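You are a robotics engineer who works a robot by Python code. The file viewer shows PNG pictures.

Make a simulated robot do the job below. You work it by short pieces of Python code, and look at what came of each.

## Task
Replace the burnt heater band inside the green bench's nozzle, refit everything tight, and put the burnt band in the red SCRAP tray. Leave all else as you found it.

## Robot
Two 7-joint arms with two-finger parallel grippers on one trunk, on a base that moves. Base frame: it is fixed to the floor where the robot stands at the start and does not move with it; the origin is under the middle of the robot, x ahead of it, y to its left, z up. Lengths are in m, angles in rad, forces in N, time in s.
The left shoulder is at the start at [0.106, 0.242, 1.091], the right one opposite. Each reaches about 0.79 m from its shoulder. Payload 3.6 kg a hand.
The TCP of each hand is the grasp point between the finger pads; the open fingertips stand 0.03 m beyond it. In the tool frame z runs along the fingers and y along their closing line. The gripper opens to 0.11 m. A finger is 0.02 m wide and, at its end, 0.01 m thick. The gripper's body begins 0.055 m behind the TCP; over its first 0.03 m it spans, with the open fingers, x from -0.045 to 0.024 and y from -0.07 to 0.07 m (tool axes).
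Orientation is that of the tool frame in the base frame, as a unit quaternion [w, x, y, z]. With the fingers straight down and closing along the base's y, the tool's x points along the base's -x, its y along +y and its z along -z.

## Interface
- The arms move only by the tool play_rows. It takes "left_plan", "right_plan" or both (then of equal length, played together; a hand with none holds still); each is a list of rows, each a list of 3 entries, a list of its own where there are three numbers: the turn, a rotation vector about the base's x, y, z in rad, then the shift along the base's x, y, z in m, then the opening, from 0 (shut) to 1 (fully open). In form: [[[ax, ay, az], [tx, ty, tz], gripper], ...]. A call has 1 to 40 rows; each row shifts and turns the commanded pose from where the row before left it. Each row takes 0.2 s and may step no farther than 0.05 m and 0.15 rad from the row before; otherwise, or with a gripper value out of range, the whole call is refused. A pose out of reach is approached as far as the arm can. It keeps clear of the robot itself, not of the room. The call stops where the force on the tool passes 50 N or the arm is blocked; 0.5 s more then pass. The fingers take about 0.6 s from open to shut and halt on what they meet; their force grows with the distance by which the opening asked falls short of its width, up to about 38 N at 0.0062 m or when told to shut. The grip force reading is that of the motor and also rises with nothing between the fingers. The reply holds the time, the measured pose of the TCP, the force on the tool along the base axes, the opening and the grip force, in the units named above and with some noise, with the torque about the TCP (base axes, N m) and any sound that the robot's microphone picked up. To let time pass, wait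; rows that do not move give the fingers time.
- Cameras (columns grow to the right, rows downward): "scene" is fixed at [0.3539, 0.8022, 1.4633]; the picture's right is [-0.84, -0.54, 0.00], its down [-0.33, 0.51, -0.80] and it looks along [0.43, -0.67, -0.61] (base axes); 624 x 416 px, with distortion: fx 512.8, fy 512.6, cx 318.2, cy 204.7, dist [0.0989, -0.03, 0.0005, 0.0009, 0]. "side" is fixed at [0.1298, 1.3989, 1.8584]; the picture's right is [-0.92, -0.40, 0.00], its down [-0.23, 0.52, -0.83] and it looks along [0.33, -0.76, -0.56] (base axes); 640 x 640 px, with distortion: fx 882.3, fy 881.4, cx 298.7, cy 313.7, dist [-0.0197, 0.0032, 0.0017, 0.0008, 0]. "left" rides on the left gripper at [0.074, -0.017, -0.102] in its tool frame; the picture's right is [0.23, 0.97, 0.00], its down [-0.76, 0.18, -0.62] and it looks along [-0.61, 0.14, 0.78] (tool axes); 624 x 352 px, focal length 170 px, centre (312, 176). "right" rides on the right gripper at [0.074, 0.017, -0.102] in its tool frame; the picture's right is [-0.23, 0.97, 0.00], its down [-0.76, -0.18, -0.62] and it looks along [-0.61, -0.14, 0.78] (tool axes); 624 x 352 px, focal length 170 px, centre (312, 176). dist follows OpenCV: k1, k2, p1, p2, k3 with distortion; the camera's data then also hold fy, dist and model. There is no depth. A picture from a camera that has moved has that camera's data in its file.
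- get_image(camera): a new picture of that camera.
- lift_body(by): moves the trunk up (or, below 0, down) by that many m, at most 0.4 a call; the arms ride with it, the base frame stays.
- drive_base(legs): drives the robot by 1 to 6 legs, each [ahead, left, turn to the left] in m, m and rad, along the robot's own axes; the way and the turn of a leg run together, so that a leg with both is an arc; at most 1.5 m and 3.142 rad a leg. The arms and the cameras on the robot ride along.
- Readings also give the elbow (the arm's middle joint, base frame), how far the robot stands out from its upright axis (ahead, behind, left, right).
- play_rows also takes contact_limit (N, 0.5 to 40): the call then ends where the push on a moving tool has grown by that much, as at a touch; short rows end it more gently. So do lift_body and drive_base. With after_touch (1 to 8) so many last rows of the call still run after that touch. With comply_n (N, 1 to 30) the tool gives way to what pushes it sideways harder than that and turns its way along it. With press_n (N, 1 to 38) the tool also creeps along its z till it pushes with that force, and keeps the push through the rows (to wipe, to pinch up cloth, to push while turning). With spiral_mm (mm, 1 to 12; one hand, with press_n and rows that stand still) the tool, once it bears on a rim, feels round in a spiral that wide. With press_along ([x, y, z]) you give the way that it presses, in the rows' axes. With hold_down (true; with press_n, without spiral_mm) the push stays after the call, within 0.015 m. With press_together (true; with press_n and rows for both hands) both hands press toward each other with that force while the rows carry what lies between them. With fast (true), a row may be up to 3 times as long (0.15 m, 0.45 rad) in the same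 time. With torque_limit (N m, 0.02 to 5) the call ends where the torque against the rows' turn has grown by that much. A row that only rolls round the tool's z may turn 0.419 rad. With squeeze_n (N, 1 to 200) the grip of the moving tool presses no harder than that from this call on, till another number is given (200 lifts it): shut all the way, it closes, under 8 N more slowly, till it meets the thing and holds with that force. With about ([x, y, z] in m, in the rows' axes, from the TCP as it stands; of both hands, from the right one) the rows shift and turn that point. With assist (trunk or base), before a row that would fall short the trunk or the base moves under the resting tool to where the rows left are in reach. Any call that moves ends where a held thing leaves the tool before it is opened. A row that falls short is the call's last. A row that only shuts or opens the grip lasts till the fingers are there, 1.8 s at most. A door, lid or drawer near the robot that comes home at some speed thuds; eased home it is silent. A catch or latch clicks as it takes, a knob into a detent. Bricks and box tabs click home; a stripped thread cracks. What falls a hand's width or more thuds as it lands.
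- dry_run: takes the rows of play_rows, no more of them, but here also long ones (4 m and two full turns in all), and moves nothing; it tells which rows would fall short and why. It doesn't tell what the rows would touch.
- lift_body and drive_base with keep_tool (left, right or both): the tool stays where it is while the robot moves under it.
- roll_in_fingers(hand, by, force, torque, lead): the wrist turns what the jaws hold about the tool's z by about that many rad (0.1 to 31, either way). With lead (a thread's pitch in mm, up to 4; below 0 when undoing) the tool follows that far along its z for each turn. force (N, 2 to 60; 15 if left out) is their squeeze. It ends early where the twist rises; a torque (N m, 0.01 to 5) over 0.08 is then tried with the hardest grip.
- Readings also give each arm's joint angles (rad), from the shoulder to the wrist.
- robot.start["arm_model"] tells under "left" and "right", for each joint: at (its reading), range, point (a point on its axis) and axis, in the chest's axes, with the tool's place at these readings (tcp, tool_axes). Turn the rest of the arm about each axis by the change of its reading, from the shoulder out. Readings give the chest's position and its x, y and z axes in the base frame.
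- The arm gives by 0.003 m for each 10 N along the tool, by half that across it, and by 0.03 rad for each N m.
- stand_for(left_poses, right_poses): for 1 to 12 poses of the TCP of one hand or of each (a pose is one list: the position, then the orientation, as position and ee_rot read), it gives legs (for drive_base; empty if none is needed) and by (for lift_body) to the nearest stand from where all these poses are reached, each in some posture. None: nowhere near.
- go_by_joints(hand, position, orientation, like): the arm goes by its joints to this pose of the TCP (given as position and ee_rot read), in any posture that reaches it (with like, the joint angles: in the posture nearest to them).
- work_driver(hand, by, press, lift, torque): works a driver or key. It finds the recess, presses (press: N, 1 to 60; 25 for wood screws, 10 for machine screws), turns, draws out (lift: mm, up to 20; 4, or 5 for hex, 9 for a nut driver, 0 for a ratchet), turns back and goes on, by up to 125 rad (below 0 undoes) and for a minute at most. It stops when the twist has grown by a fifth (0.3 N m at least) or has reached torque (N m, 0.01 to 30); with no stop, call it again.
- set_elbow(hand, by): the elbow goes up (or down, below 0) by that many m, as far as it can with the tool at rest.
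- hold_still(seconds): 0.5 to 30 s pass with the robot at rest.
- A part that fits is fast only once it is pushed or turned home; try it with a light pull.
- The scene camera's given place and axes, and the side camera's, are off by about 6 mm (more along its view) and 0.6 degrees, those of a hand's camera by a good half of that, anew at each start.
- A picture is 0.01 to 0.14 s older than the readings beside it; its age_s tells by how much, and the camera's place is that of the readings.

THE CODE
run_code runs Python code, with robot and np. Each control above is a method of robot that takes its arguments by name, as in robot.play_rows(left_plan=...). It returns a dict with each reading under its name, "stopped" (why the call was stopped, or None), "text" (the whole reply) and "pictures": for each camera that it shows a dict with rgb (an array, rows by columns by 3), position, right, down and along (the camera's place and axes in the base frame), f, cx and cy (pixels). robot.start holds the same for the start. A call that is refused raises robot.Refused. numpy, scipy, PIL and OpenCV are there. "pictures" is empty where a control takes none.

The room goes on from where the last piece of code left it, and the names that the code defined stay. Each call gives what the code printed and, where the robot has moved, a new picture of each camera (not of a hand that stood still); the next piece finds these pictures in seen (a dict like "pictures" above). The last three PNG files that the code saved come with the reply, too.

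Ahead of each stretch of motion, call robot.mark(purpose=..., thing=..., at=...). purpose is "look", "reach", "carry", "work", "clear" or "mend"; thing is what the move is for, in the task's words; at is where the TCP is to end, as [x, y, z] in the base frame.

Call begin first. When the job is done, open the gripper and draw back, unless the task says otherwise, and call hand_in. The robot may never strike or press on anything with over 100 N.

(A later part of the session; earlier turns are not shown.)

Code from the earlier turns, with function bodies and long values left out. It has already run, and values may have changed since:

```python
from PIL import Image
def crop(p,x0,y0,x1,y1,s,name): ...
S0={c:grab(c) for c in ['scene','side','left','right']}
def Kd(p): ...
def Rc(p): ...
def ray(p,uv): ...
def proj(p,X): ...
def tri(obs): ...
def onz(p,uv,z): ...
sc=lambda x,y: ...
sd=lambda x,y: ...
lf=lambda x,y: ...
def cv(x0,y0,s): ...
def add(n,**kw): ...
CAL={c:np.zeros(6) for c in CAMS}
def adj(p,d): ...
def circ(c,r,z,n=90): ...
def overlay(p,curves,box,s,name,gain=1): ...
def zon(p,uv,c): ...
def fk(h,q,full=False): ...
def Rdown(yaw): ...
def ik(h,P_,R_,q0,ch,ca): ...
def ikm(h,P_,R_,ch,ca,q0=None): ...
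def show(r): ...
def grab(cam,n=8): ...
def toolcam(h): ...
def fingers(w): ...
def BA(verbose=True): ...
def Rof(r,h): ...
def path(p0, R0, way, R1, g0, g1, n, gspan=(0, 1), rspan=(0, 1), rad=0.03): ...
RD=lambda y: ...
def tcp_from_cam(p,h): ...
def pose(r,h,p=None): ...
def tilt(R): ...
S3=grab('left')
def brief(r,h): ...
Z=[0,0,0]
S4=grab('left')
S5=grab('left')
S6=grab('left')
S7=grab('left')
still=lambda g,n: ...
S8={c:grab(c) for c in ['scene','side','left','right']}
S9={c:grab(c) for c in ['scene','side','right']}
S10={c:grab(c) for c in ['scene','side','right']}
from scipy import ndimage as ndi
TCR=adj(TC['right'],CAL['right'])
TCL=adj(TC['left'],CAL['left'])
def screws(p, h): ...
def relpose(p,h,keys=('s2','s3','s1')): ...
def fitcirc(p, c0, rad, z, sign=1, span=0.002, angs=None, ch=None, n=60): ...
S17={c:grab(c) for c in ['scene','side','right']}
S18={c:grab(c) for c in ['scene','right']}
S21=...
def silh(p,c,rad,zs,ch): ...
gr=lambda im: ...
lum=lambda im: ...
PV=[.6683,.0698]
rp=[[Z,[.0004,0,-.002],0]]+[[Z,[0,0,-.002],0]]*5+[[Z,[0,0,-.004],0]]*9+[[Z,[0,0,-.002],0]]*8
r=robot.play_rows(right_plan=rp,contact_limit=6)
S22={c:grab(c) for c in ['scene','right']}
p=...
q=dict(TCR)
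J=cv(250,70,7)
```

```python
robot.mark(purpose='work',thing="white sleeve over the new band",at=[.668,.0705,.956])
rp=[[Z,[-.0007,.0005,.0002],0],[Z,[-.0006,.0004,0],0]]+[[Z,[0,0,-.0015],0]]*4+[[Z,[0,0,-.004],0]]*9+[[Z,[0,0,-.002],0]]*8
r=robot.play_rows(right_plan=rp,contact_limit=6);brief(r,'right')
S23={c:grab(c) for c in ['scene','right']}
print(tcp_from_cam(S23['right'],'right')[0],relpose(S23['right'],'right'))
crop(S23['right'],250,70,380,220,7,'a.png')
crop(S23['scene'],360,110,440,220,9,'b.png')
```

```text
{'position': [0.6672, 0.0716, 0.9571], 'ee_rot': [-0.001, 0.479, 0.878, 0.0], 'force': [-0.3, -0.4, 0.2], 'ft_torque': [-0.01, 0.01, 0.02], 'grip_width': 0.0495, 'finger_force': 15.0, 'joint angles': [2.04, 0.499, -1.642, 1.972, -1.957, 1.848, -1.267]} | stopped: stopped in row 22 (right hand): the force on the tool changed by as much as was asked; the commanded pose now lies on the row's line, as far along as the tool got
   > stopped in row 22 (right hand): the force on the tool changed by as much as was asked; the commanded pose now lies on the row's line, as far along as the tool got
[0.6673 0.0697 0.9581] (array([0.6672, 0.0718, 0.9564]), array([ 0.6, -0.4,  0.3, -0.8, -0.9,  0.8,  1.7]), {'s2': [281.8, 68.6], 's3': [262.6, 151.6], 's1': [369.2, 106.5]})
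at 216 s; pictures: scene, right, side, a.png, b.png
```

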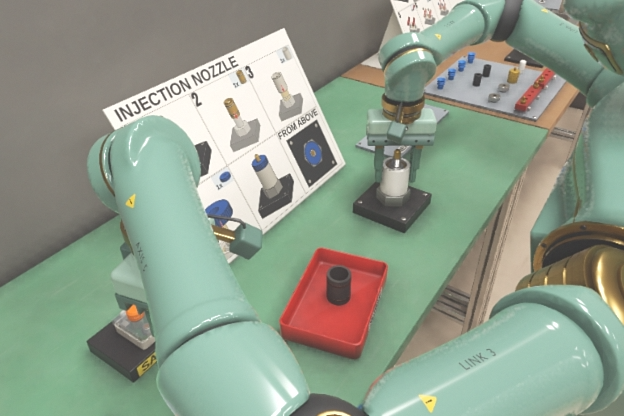

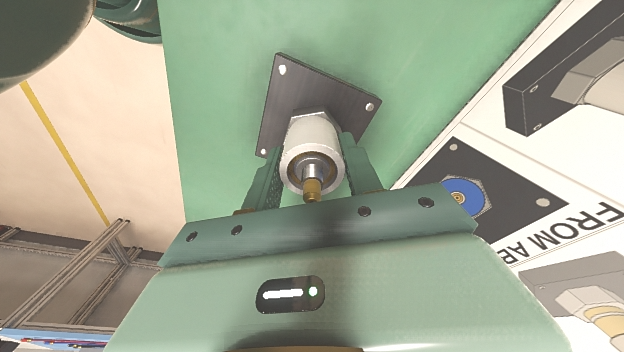

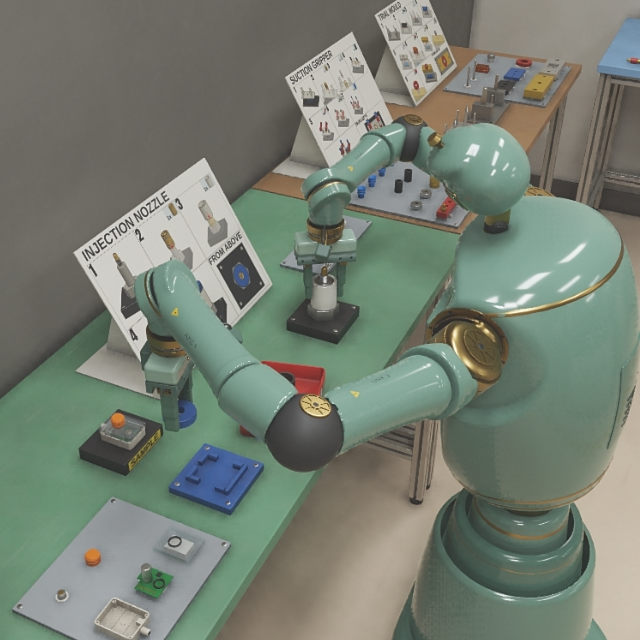

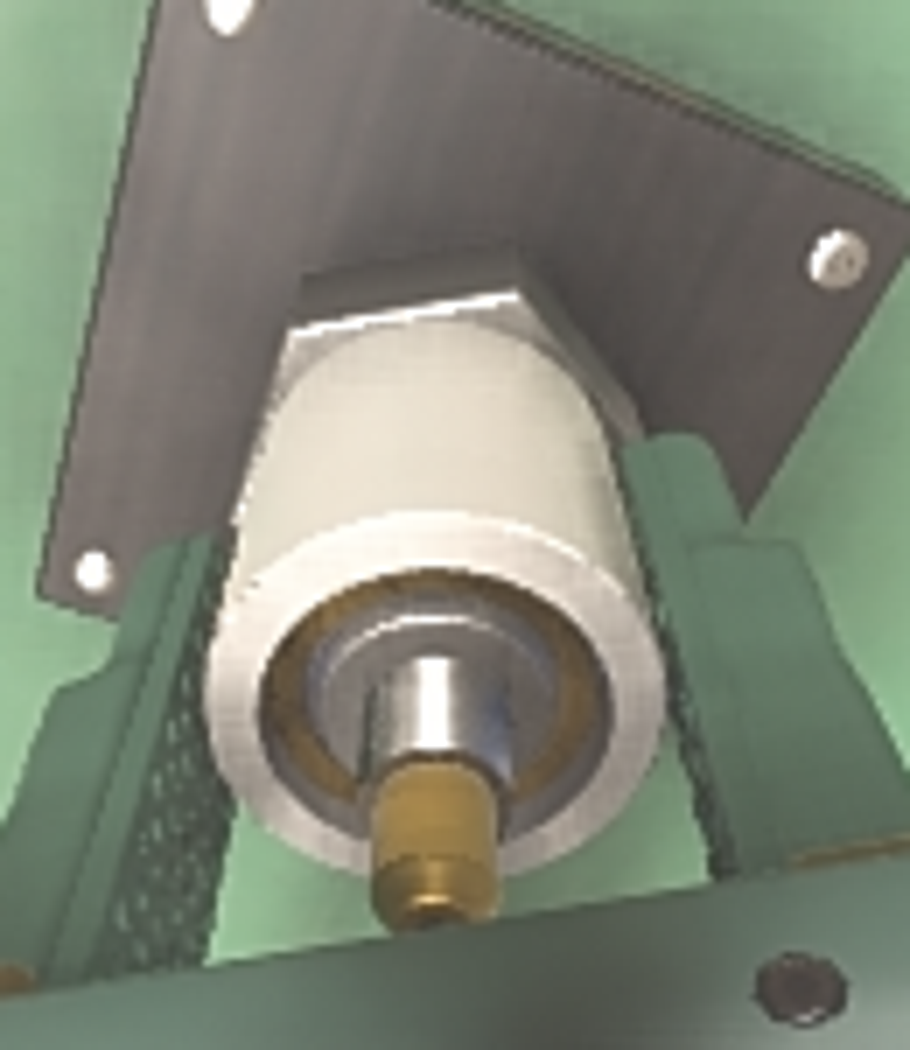

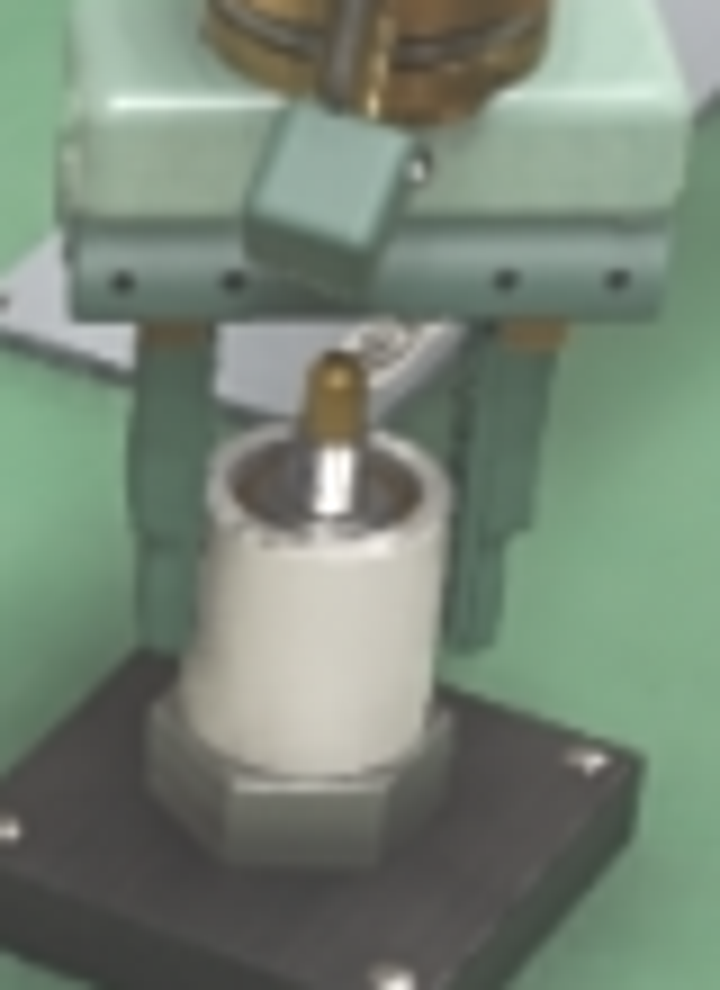

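```python
pR,RR,a=pose(r,'right',S23['right'])
pL,RL,a=pose(r,'left');print(pL,tilt(RL))
rp0=[[Z,Z,.62],[Z,Z,.62],[Z,[0,0,.008],.62],[Z,[0,0,.018],.62],[Z,[0,0,.026],.62]]
p1=pR+[0,0,.052]
RH=np.array([.62,-.20,1.08])
rp1=path(p1,RR,[[p1[0],p1[1],1.06],RH],None,.62,1,12,rad=.025)+still(1,9)
tgt=np.array([.6700,.0693,1.031])
lp1=still(0,2)+path(pL,RL,[[.69,.35,1.055],[tgt[0],tgt[1],1.058],tgt],None,0,0,19,rad=.04)
print(len(rp1),len(lp1),max(np.linalg.norm(x[1]) for x in rp1+lp1))
cl=pL+np.cumsum([x[1] for x in lp1],0);cr=p1+np.cumsum([x[1] for x in rp1],0);print(np.linalg.norm(cl-cr,axis=1).round(2),cl[-5:].round(3))
d=robot.dry_run(right_plan=rp0+rp1,left_plan=still(0,5)+lp1)['text'];print(d)
if 'every row' in d:
    robot.mark(purpose='clear',thing="nozzle's white sleeve",at=p1.tolist())
    r=robot.play_rows(right_plan=rp0)
    robot.mark(purpose='carry',thing="nozzle's blue nut",at=tgt.tolist())
    r=robot.play_rows(left_plan=lp1,right_plan=rp1);brief(r,'left');print(r['left_elbow'],r['right_position'])
    S24={c:grab(c) for c in ['scene','side','left']}
    print(tcp_from_cam(S24['left'],'left')[0],relpose(S24['left'],'left'),tilt(Rof(r,'left')))
    crop(S24['left'],240,50,400,210,7,'a.png')
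```

```text
[0.6974 0.5599 1.0224] (array([ 0.0022, -0.0018, -1.    ]), 0.2023)
21 21 0.034475165371447666
[0.49 0.49 0.5  0.52 0.52 0.53 0.53 0.53 0.54 0.53 0.52 0.5  0.47 0.43 0.4  0.37 0.34 0.31 0.28 0.28 0.28] [[0.675 0.136 1.057]
 [0.673 0.105 1.057]
 [0.671 0.079 1.051]
 [0.67  0.07  1.037]
 [0.67  0.069 1.031]]
every row is in reach
{'position': [0.669, 0.0694, 1.031], 'ee_rot': [0.001, -0.101, 0.995, 0.0], 'force': [0.4, -0.1, 0.4], 'ft_torque': [0.04, 0.02, -0.01], 'grip_width': 0.0489, 'finger_force': 18.5, 'joint angles': [2.375, -0.059, -1.803, 1.447, 2.679, -1.693, 2.112]} | stopped: None
[0.5946, 0.3495, 1.2516] [0.6206, -0.2013, 1.079]
[0.6701 0.0698 1.0303] (array([0.669 , 0.0689, 1.0333]), array([-0.1, -2.2,  1.9, -1.3, -2.5,  5.4, -3. ]), {'s2': [358.9, 90.9], 's3': [296.6, 54.1], 's1': [326.5, 142.3]}) (array([ 0.002 ,  0.0002, -1.    ]), 0.2023)
at 222 s; pictures: scene, right, left, side, a.png
```

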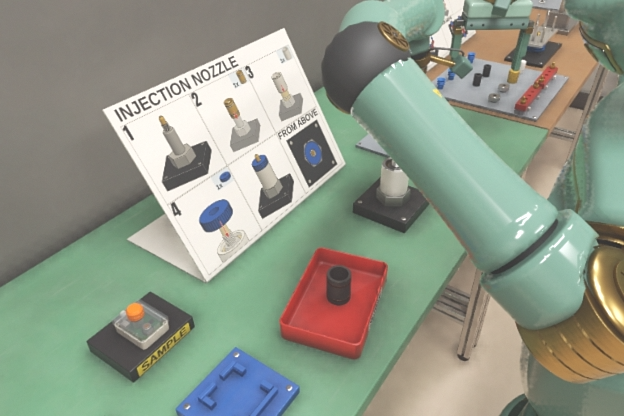

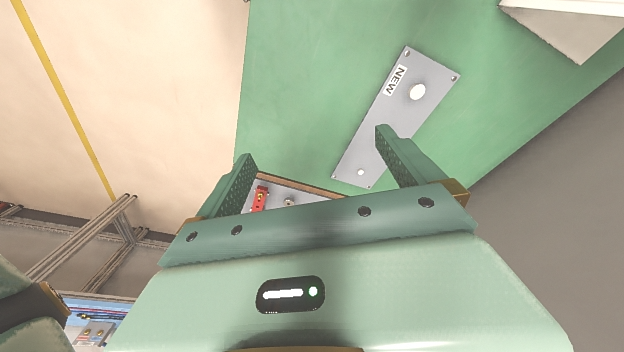

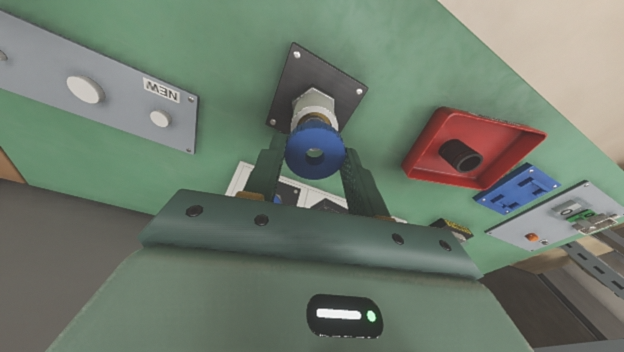

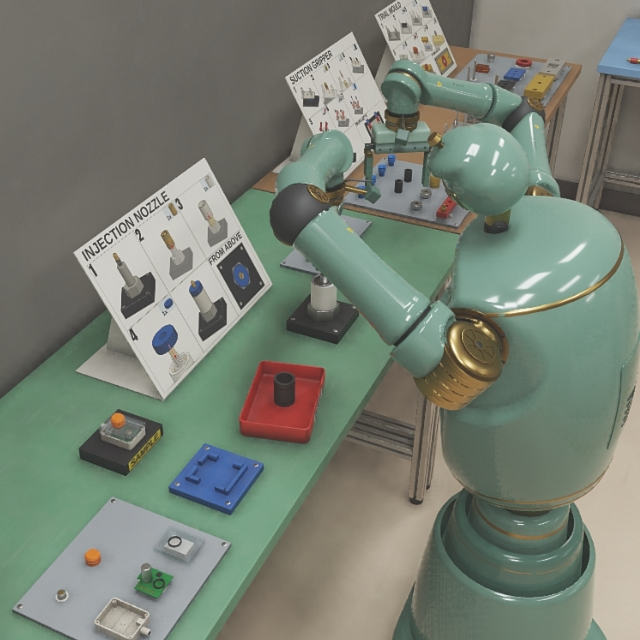

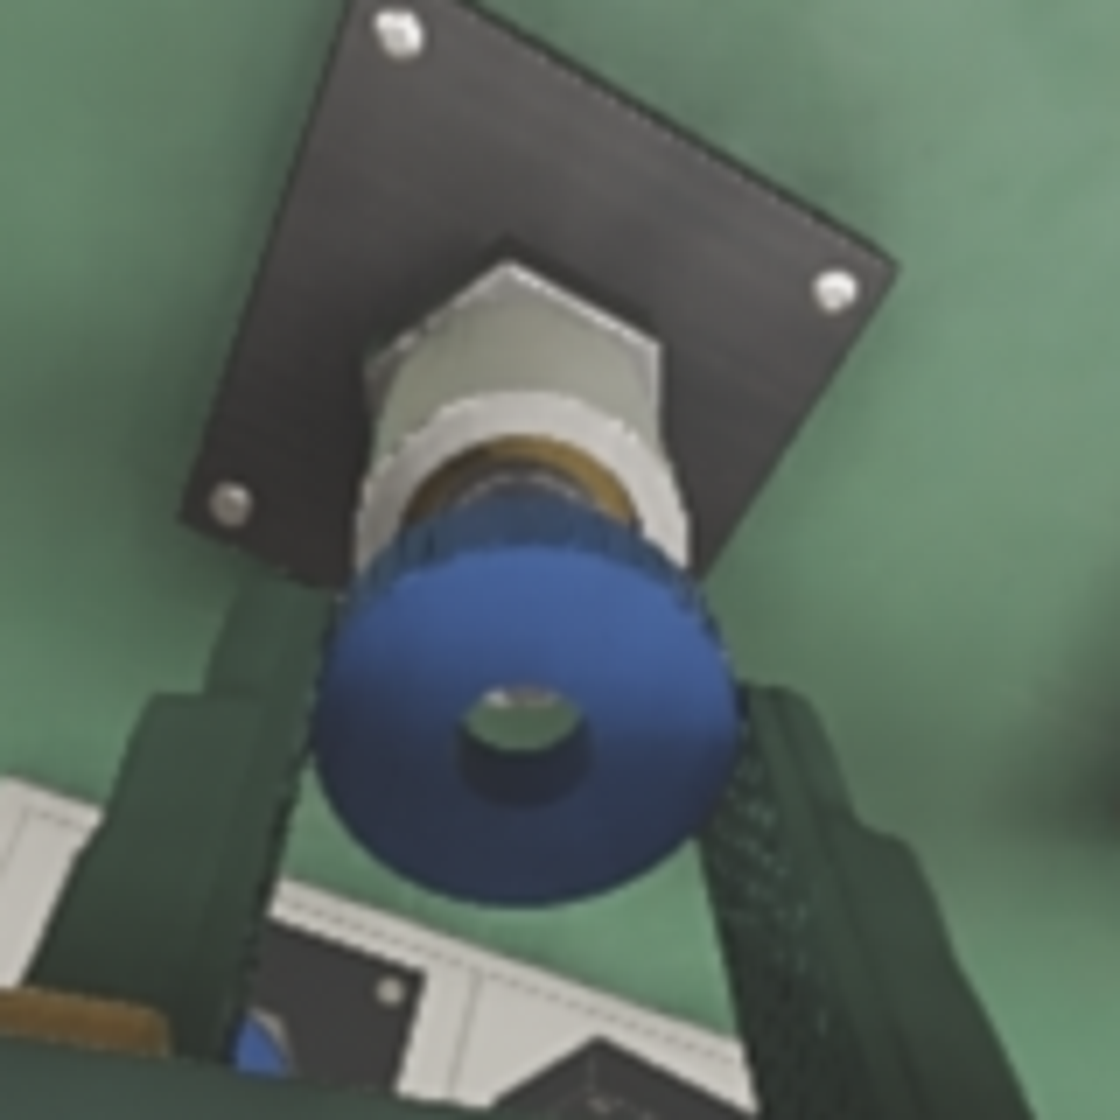

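```python
for nm,p,k in(('S3',S3,('s1','s2','s3')),('S4',S4,('s1','s2','s3')),('S5',S5,('s1','s2','s3')),('S6',S6,('s2','s3','s4')),('S7',S7,('s2','s3','s4')),('S24',S24['left'],('s2','s3','s4'))):
    print(nm,*relpose(p,'left',k)[:2],tilt(tcp_from_cam(p,'left')[1]))
q=dict(TCL)
blue=lambda im:im[...,2]-im[...,0]
for nm,p in(('S4',S4),('S7',S7),('S24',S24['left'])):
    q['rgb']=p['rgb'];print(nm,fitcirc(q,[0,0],.025,.0205,-1,angs=np.linspace(2.0,4.2,40),ch=blue), fitcirc(q,[0,0],.008,.0205,1,ch=blue,angs=np.linspace(-1.5,1.5,30)))
```

```text
S3 [0.6684 0.0689 0.9906] [-1.1 -0.5  0.7  0.2  0.1 -0.   0.8] (array([-0.0043,  0.001 , -1.    ]), -0.6051)
S4 [0.6689 0.069  0.9898] [-0.8 -0.8  0.9  0.3 -0.3  0.3  0.5] (array([ 0.001 ,  0.0052, -1.    ]), -0.6054)
S5 [0.6681 0.0695 0.9912] [-0.8 -0.6  0.8  0.1 -0.2  0.4  0.4] (array([-0.0047, -0.0006, -1.    ]), -0.5839)
S6 [0.6683 0.0693 0.9968] [ 0.5  1.  -0.6  0.4  0.3 -1.3 -0.2] (array([-0.0011, -0.0051, -1.    ]), 0.9997)
S7 [0.6691 0.0698 1.002 ] [-0.2  1.6 -0.1  0.2  0.3 -1.4 -0.5] (array([-0.0093,  0.0074, -0.9999]), 1.0155)
S24 [0.6685 0.0692 1.03  ] [ 0.4  0.7 -0.   0.5 -0.4 -1.4  0.3] (array([ 0.0041,  0.0011, -1.    ]), 0.2001)
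S4 (array([-0.0007,  0.0003]), np.float64(0.024717737958290794), 9.721446967573927e-05) (array([-0.0005,  0.0007]), np.float64(0.00828577774976252), 8.149527684779383e-06)
S7 (array([-0.0004,  0.0001]), np.float64(0.024507196171110506), 0.00010376955505395774) (array([0.0001, 0.0002]), np.float64(0.007509306735129471), 0.00010432632763667958)
S24 (array([-0.0001,  0.0001]), np.float64(0.02470370085451435), 9.50979622031216e-05) (array([-0.0002,  0.0003]), np.float64(0.008114214146036955), 0.00010436003501187399)
at 222 s; pictures: none, as the robot has not moved
```

```python
robot.mark(purpose='work',thing="blue nut onto its thread",at=[.6695,.0695,.998])
lp=[[Z,[0,0,-.004],0]]*2+[[Z,[0,0,-.003],0]]*6+[[Z,[0,0,-.0015],0]]*8
r=robot.play_rows(left_plan=lp,contact_limit=4);brief(r,'left')
S25=grab('left');print(tcp_from_cam(S25,'left')[0],relpose(S25,'left',('s2','s3','s4'))[:2])
crop(S25,240,90,400,230,7,'a.png')
```

```text
{'position': [0.6699, 0.0702, 0.998], 'ee_rot': [0.001, -0.101, 0.995, 0.001], 'force': [-2.5, 1.1, -1.9], 'ft_torque': [0.04, 0.01, 0.06], 'grip_width': 0.0489, 'finger_force': 18.4, 'joint angles': [2.32, -0.061, -1.829, 1.489, 2.595, -1.623, 2.114]} | stopped: stopped in row 16 (left hand): the force on the tool changed by as much as was asked; the commanded pose now lies on the row's line, as far along as the tool got
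   > stopped in row 16 (left hand): the force on the tool changed by as much as was asked; the commanded pose now lies on the row's line, as far along as the tool got
[0.6695 0.0711 0.9979] (array([0.6686, 0.0697, 0.9974]), array([ 0.5,  1. , -0.3,  0.4, -0.2, -1.8,  0.5]))
at 225 s; pictures: scene, left, side, a.png
```

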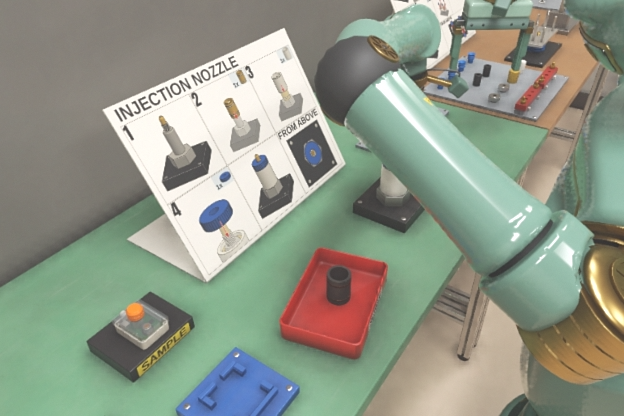

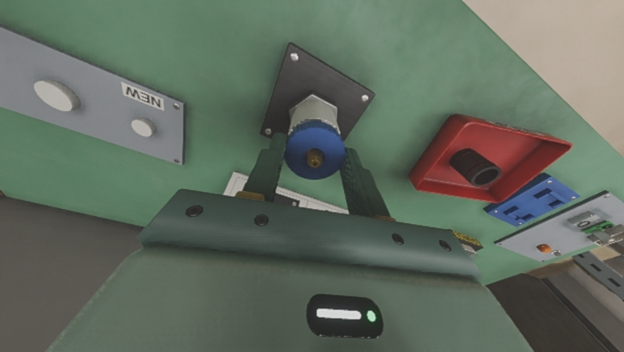

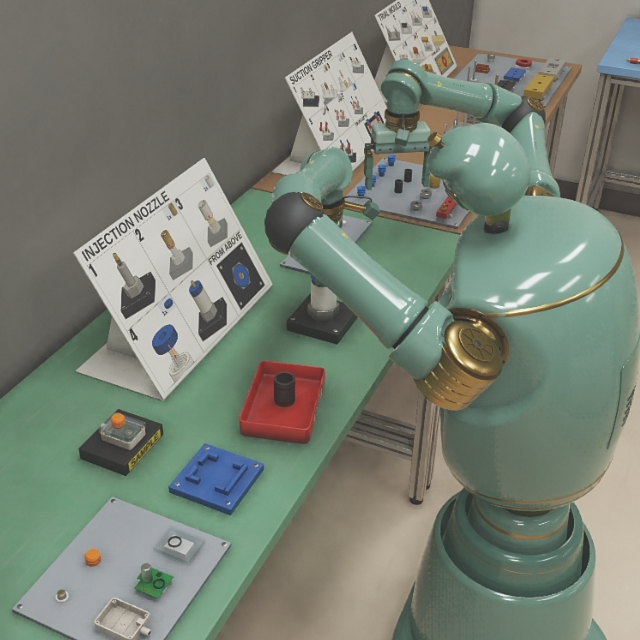

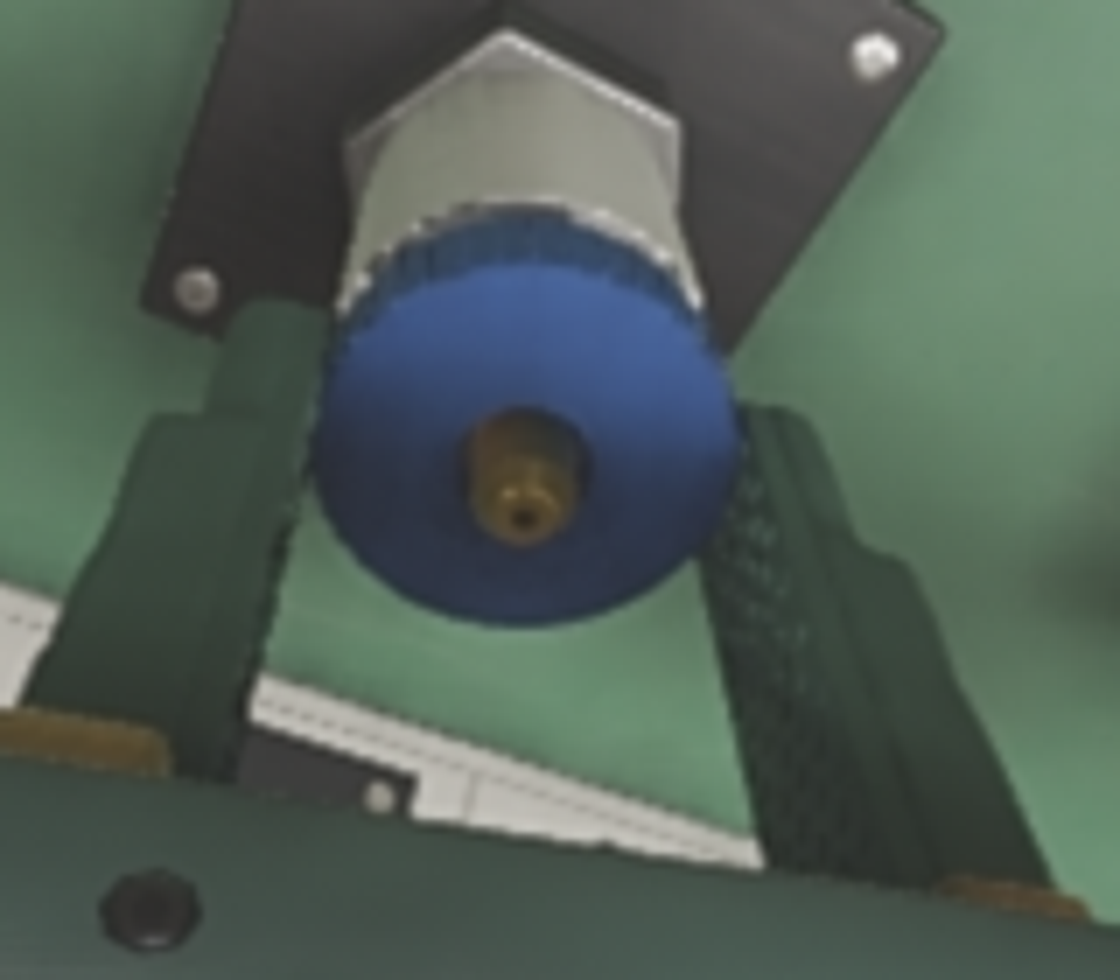

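```python
robot.mark(purpose='work',thing="screw the blue nut on",at=[.6695,.0695,.994])
r=robot.roll_in_fingers(hand='left',by=15.7,force=18,lead=1.5);brief(r,'left');print(r['left_elbow'])
S26=grab('left');print(tcp_from_cam(S26,'left')[0],tilt(Rof(r,'left')))
crop(S26,240,90,400,230,7,'a.png')
```

```text
{'position': [0.668, 0.0707, 0.9957], 'ee_rot': [0.0, 0.996, 0.092, 0.005], 'force': [0.3, 0.4, 0.0], 'mean force': [-0.21, -0.57, -0.18], 'ft_torque': [0.04, 0.01, 0.01], 'grip_width': 0.0739, 'finger_force': 0.2, 'joint angles': [2.093, -0.03, -1.574, 1.499, 2.461, -1.923, -0.801]} | stopped: None
   > fingers rolled: 15.708
   > strokes: 6
[0.6275, 0.3563, 1.1742]
[0.6704 0.0714 0.9947] (array([ 0.01  ,  0.0009, -1.    ]), -2.9574)
at 276 s; pictures: scene, left, side, a.png
```

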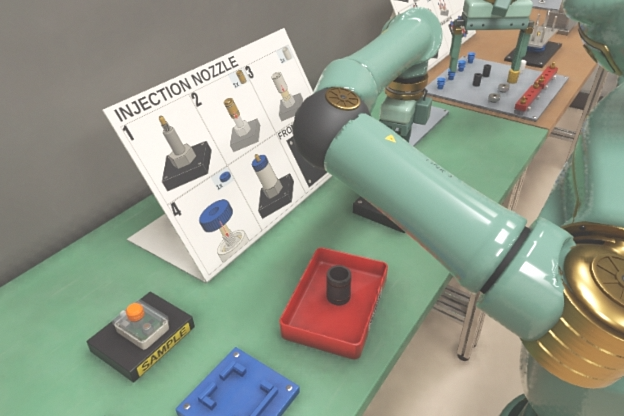

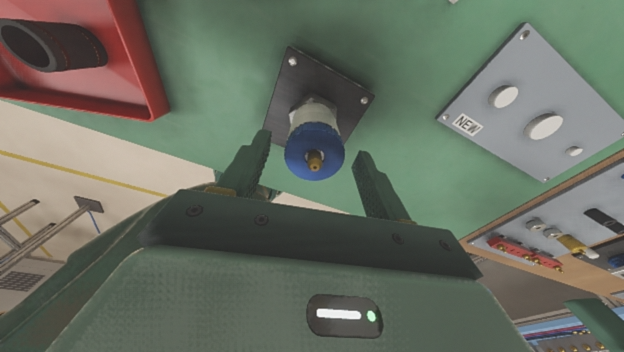

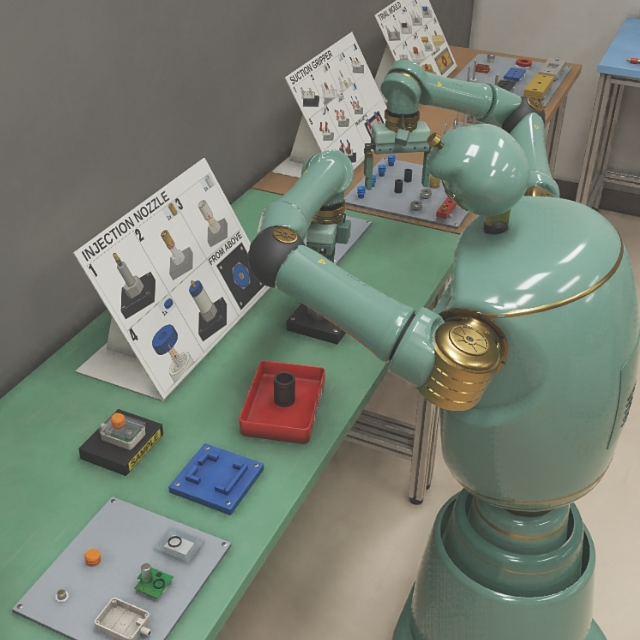

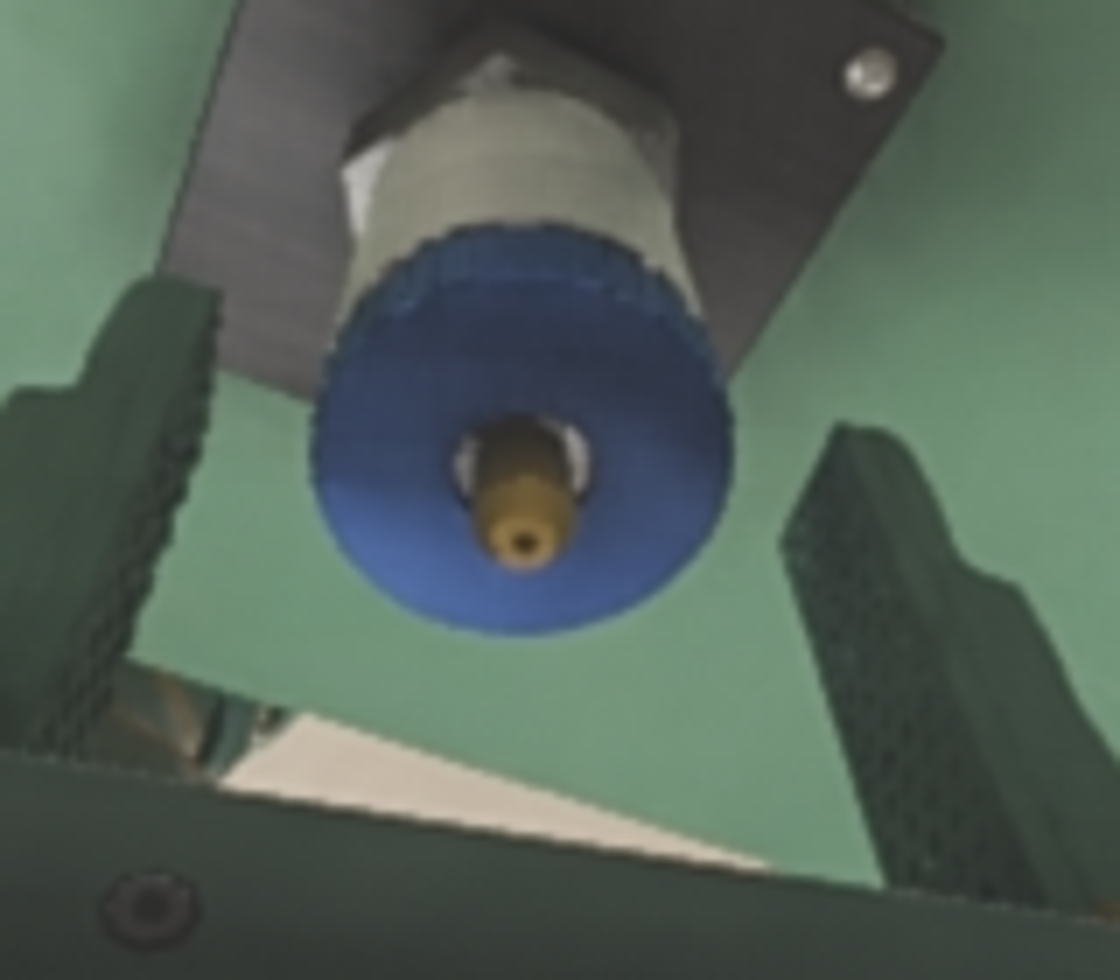

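```python
robot.mark(purpose='work',thing="tighten the blue nut",at=[.6695,.0695,.9915])
r=robot.roll_in_fingers(hand='left',by=17,force=18,lead=1.5,torque=0.8);brief(r,'left');print(r['left_elbow'])
S27=grab('left');print(tcp_from_cam(S27,'left')[0],tilt(Rof(r,'left')))
crop(S27,240,90,400,230,7,'a.png')
```

```text
{'position': [0.6677, 0.0701, 0.9966], 'ee_rot': [-0.002, 0.933, 0.361, 0.01], 'force': [0.4, -0.4, -0.1], 'mean force': [0.41, -0.07, -0.13], 'ft_torque': [-0.03, 0.01, 0.0], 'grip_width': 0.0728, 'finger_force': 0.0, 'joint angles': [2.244, -0.049, -1.738, 1.499, 2.531, -1.733, -0.386]} | stopped: the twist at the wrist rose to the torque asked for
   > fingers rolled: 15.097
   > strokes: 8
   > stopped: the twist at the wrist rose to the torque asked for
[0.6116, 0.3485, 1.2135]
[0.6678 0.0696 0.996 ] (array([ 0.0172,  0.0109, -0.9998]), -2.4032)
at 346 s; pictures: scene, left, side, a.png
```

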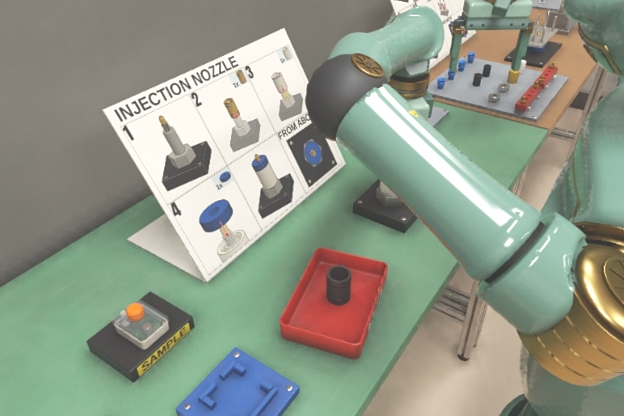

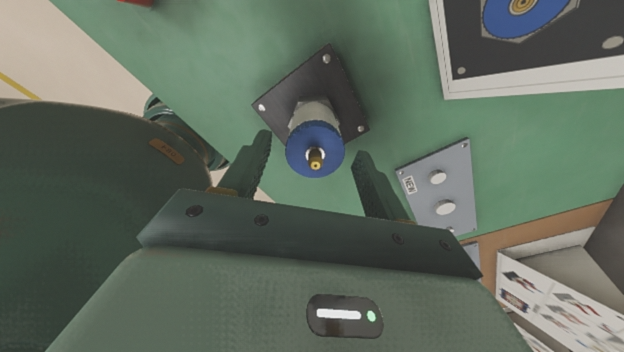

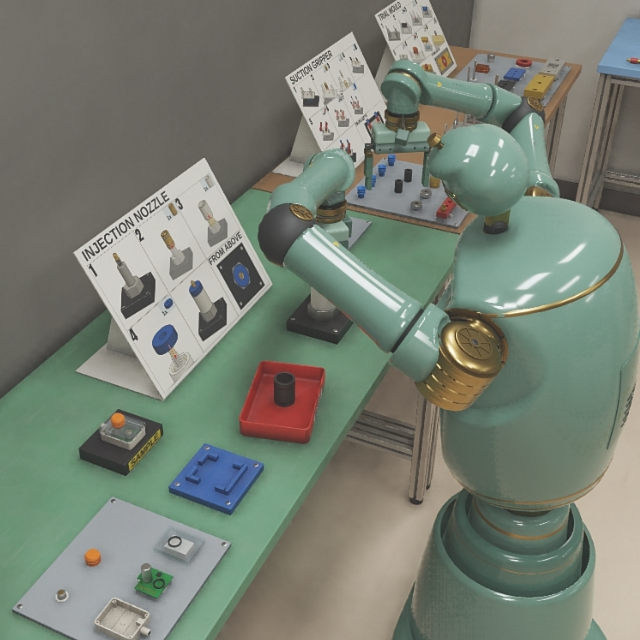

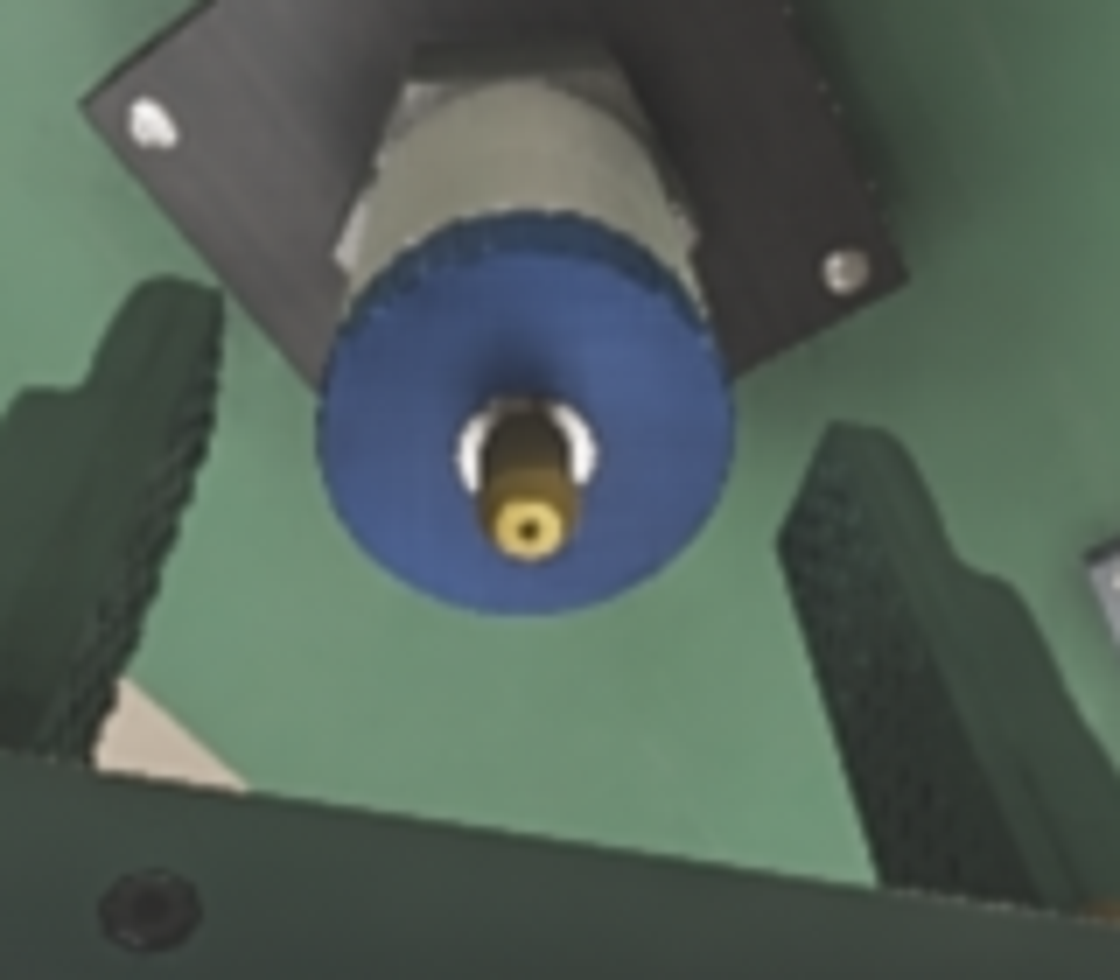

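```python
K_=cv(240,90,7)
def nutdrop(p,tipuv):
    q=adj(p,CAL['left'])
    T=onz(q,tipuv,.987)
    out=[]
    u=(T-q['position'])[:2];u/=np.linalg.norm(u);a0=np.arctan2(u[1],u[0])
    for z_ in(.970,.971,.972,.973,.974):
        c,rad,e=fitcirc(q,T,.0247,z_,-1,angs=a0+np.linspace(-1.2,1.2,50),ch=blue)
        out.append((z_,round(float((c-T[:2])@u+rad)*1000,2)))
    return out
print('start',nutdrop(S3,cv(240,90,8)(607,629)))
print('start',nutdrop(S4,K_(529,551)))
print('1 turn',nutdrop(S5,K_(526,550)))
print('half on',nutdrop(S26,K_(525,542)))
print('now',nutdrop(S27,K_(528,529)))
```

```text
start [(0.97, 25.6), (0.971, 24.75), (0.972, 23.94), (0.973, 23.1), (0.974, 22.27)]
start [(0.97, 25.37), (0.971, 24.54), (0.972, 23.7), (0.973, 22.86), (0.974, 22.02)]
1 turn [(0.97, 26.81), (0.971, 25.96), (0.972, 25.12), (0.973, 24.28), (0.974, 23.44)]
half on [(0.97, 27.57), (0.971, 26.75), (0.972, 25.92), (0.973, 25.09), (0.974, 24.26)]
now [(0.97, 25.58), (0.971, 24.79), (0.972, 24.0), (0.973, 23.22), (0.974, 22.43)]
at 346 s; pictures: none, as the robot has not moved
```

```python
pL,RL,a=pose(r,'left',S27)
tgt=np.array([.63,.38,1.09])
lp=path(pL,RL,[pL+[0,0,.085],tgt],None,.66,1,14,rad=.045)
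d=robot.dry_run(left_plan=lp)['text'];print(d)
if 'every row' in d:
    robot.mark(purpose='clear',thing="nozzle's blue nut",at=tgt.tolist())
    r=robot.play_rows(left_plan=lp);brief(r,'left')
    SF={c:grab(c) for c in ['scene','side']}
    def pair(c,box,s,n):
        ims=[np.array(Image.fromarray(S_[c]['rgb'].astype(np.uint8)).crop(box).resize(((box[2]-box[0])*s,(box[3]-box[1])*s),Image.BICUBIC)) for S_ in(S0,SF)]
        Image.fromarray(np.hstack(ims)).save(n)
    pair('scene',(345,135,445,240),7,'a.png');pair('side',(230,190,390,450),4,'b.png')
```

```text
every row is in reach
{'position': [0.6279, 0.38, 1.0905], 'ee_rot': [-0.001, 0.933, 0.361, 0.01], 'force': [-0.5, -0.3, -0.4], 'ft_torque': [0.0, 0.02, 0.01], 'grip_width': 0.1074, 'finger_force': 0.2, 'joint angles': [2.534, 0.932, -1.738, 2.089, 2.862, -2.138, -0.496]} | stopped: None
at 350 s; pictures: scene, left, side, a.png, b.png
```

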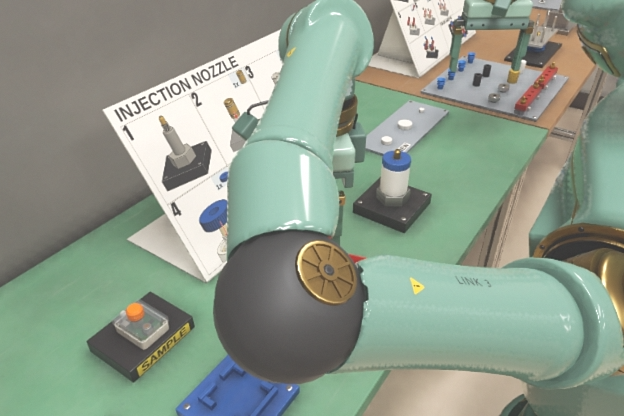

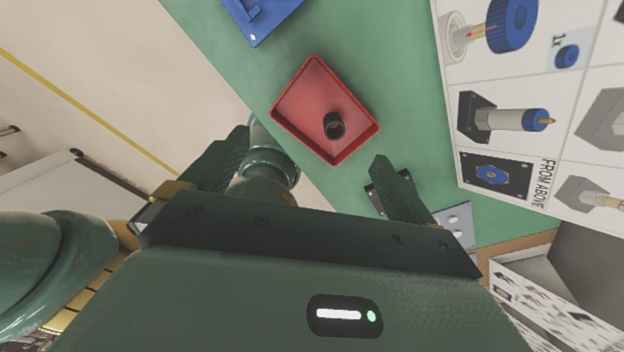

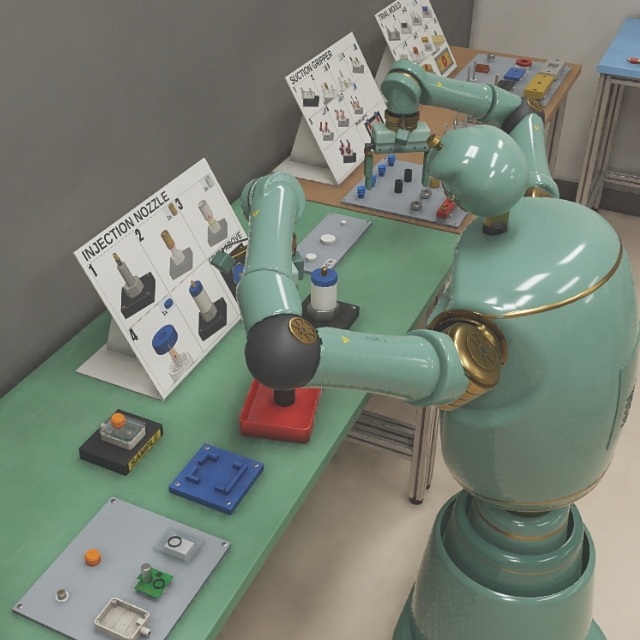

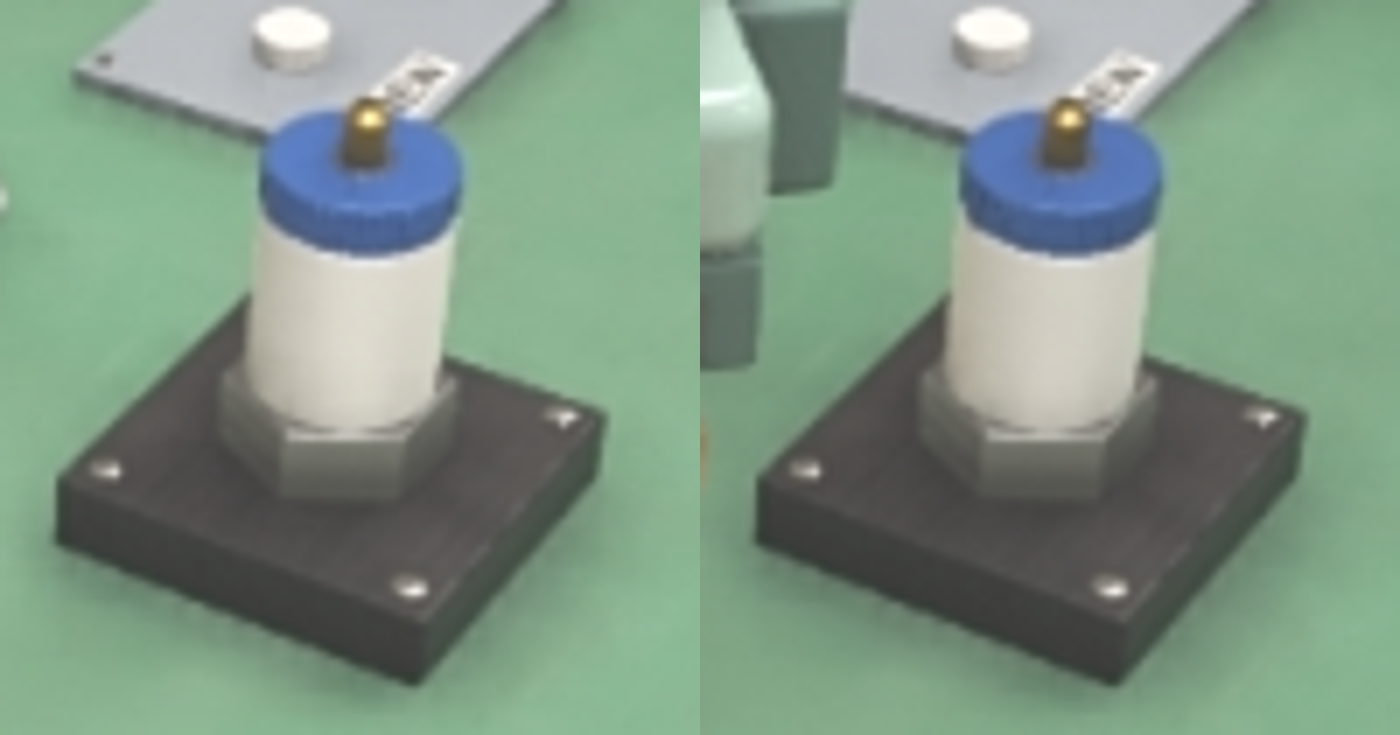

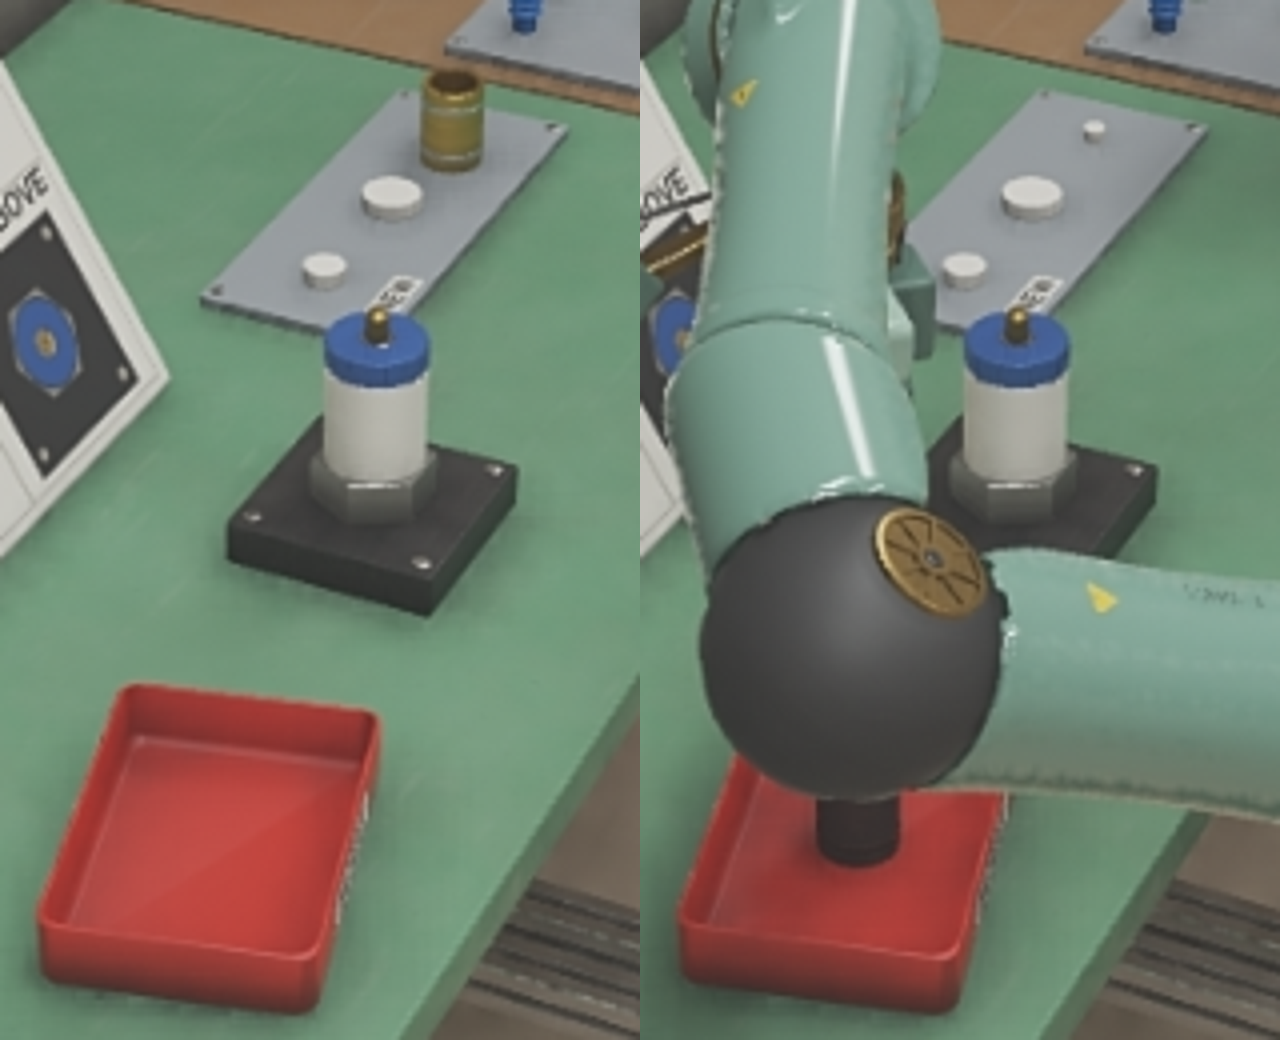

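Request:
hand_in()

```text
Handed in.
```

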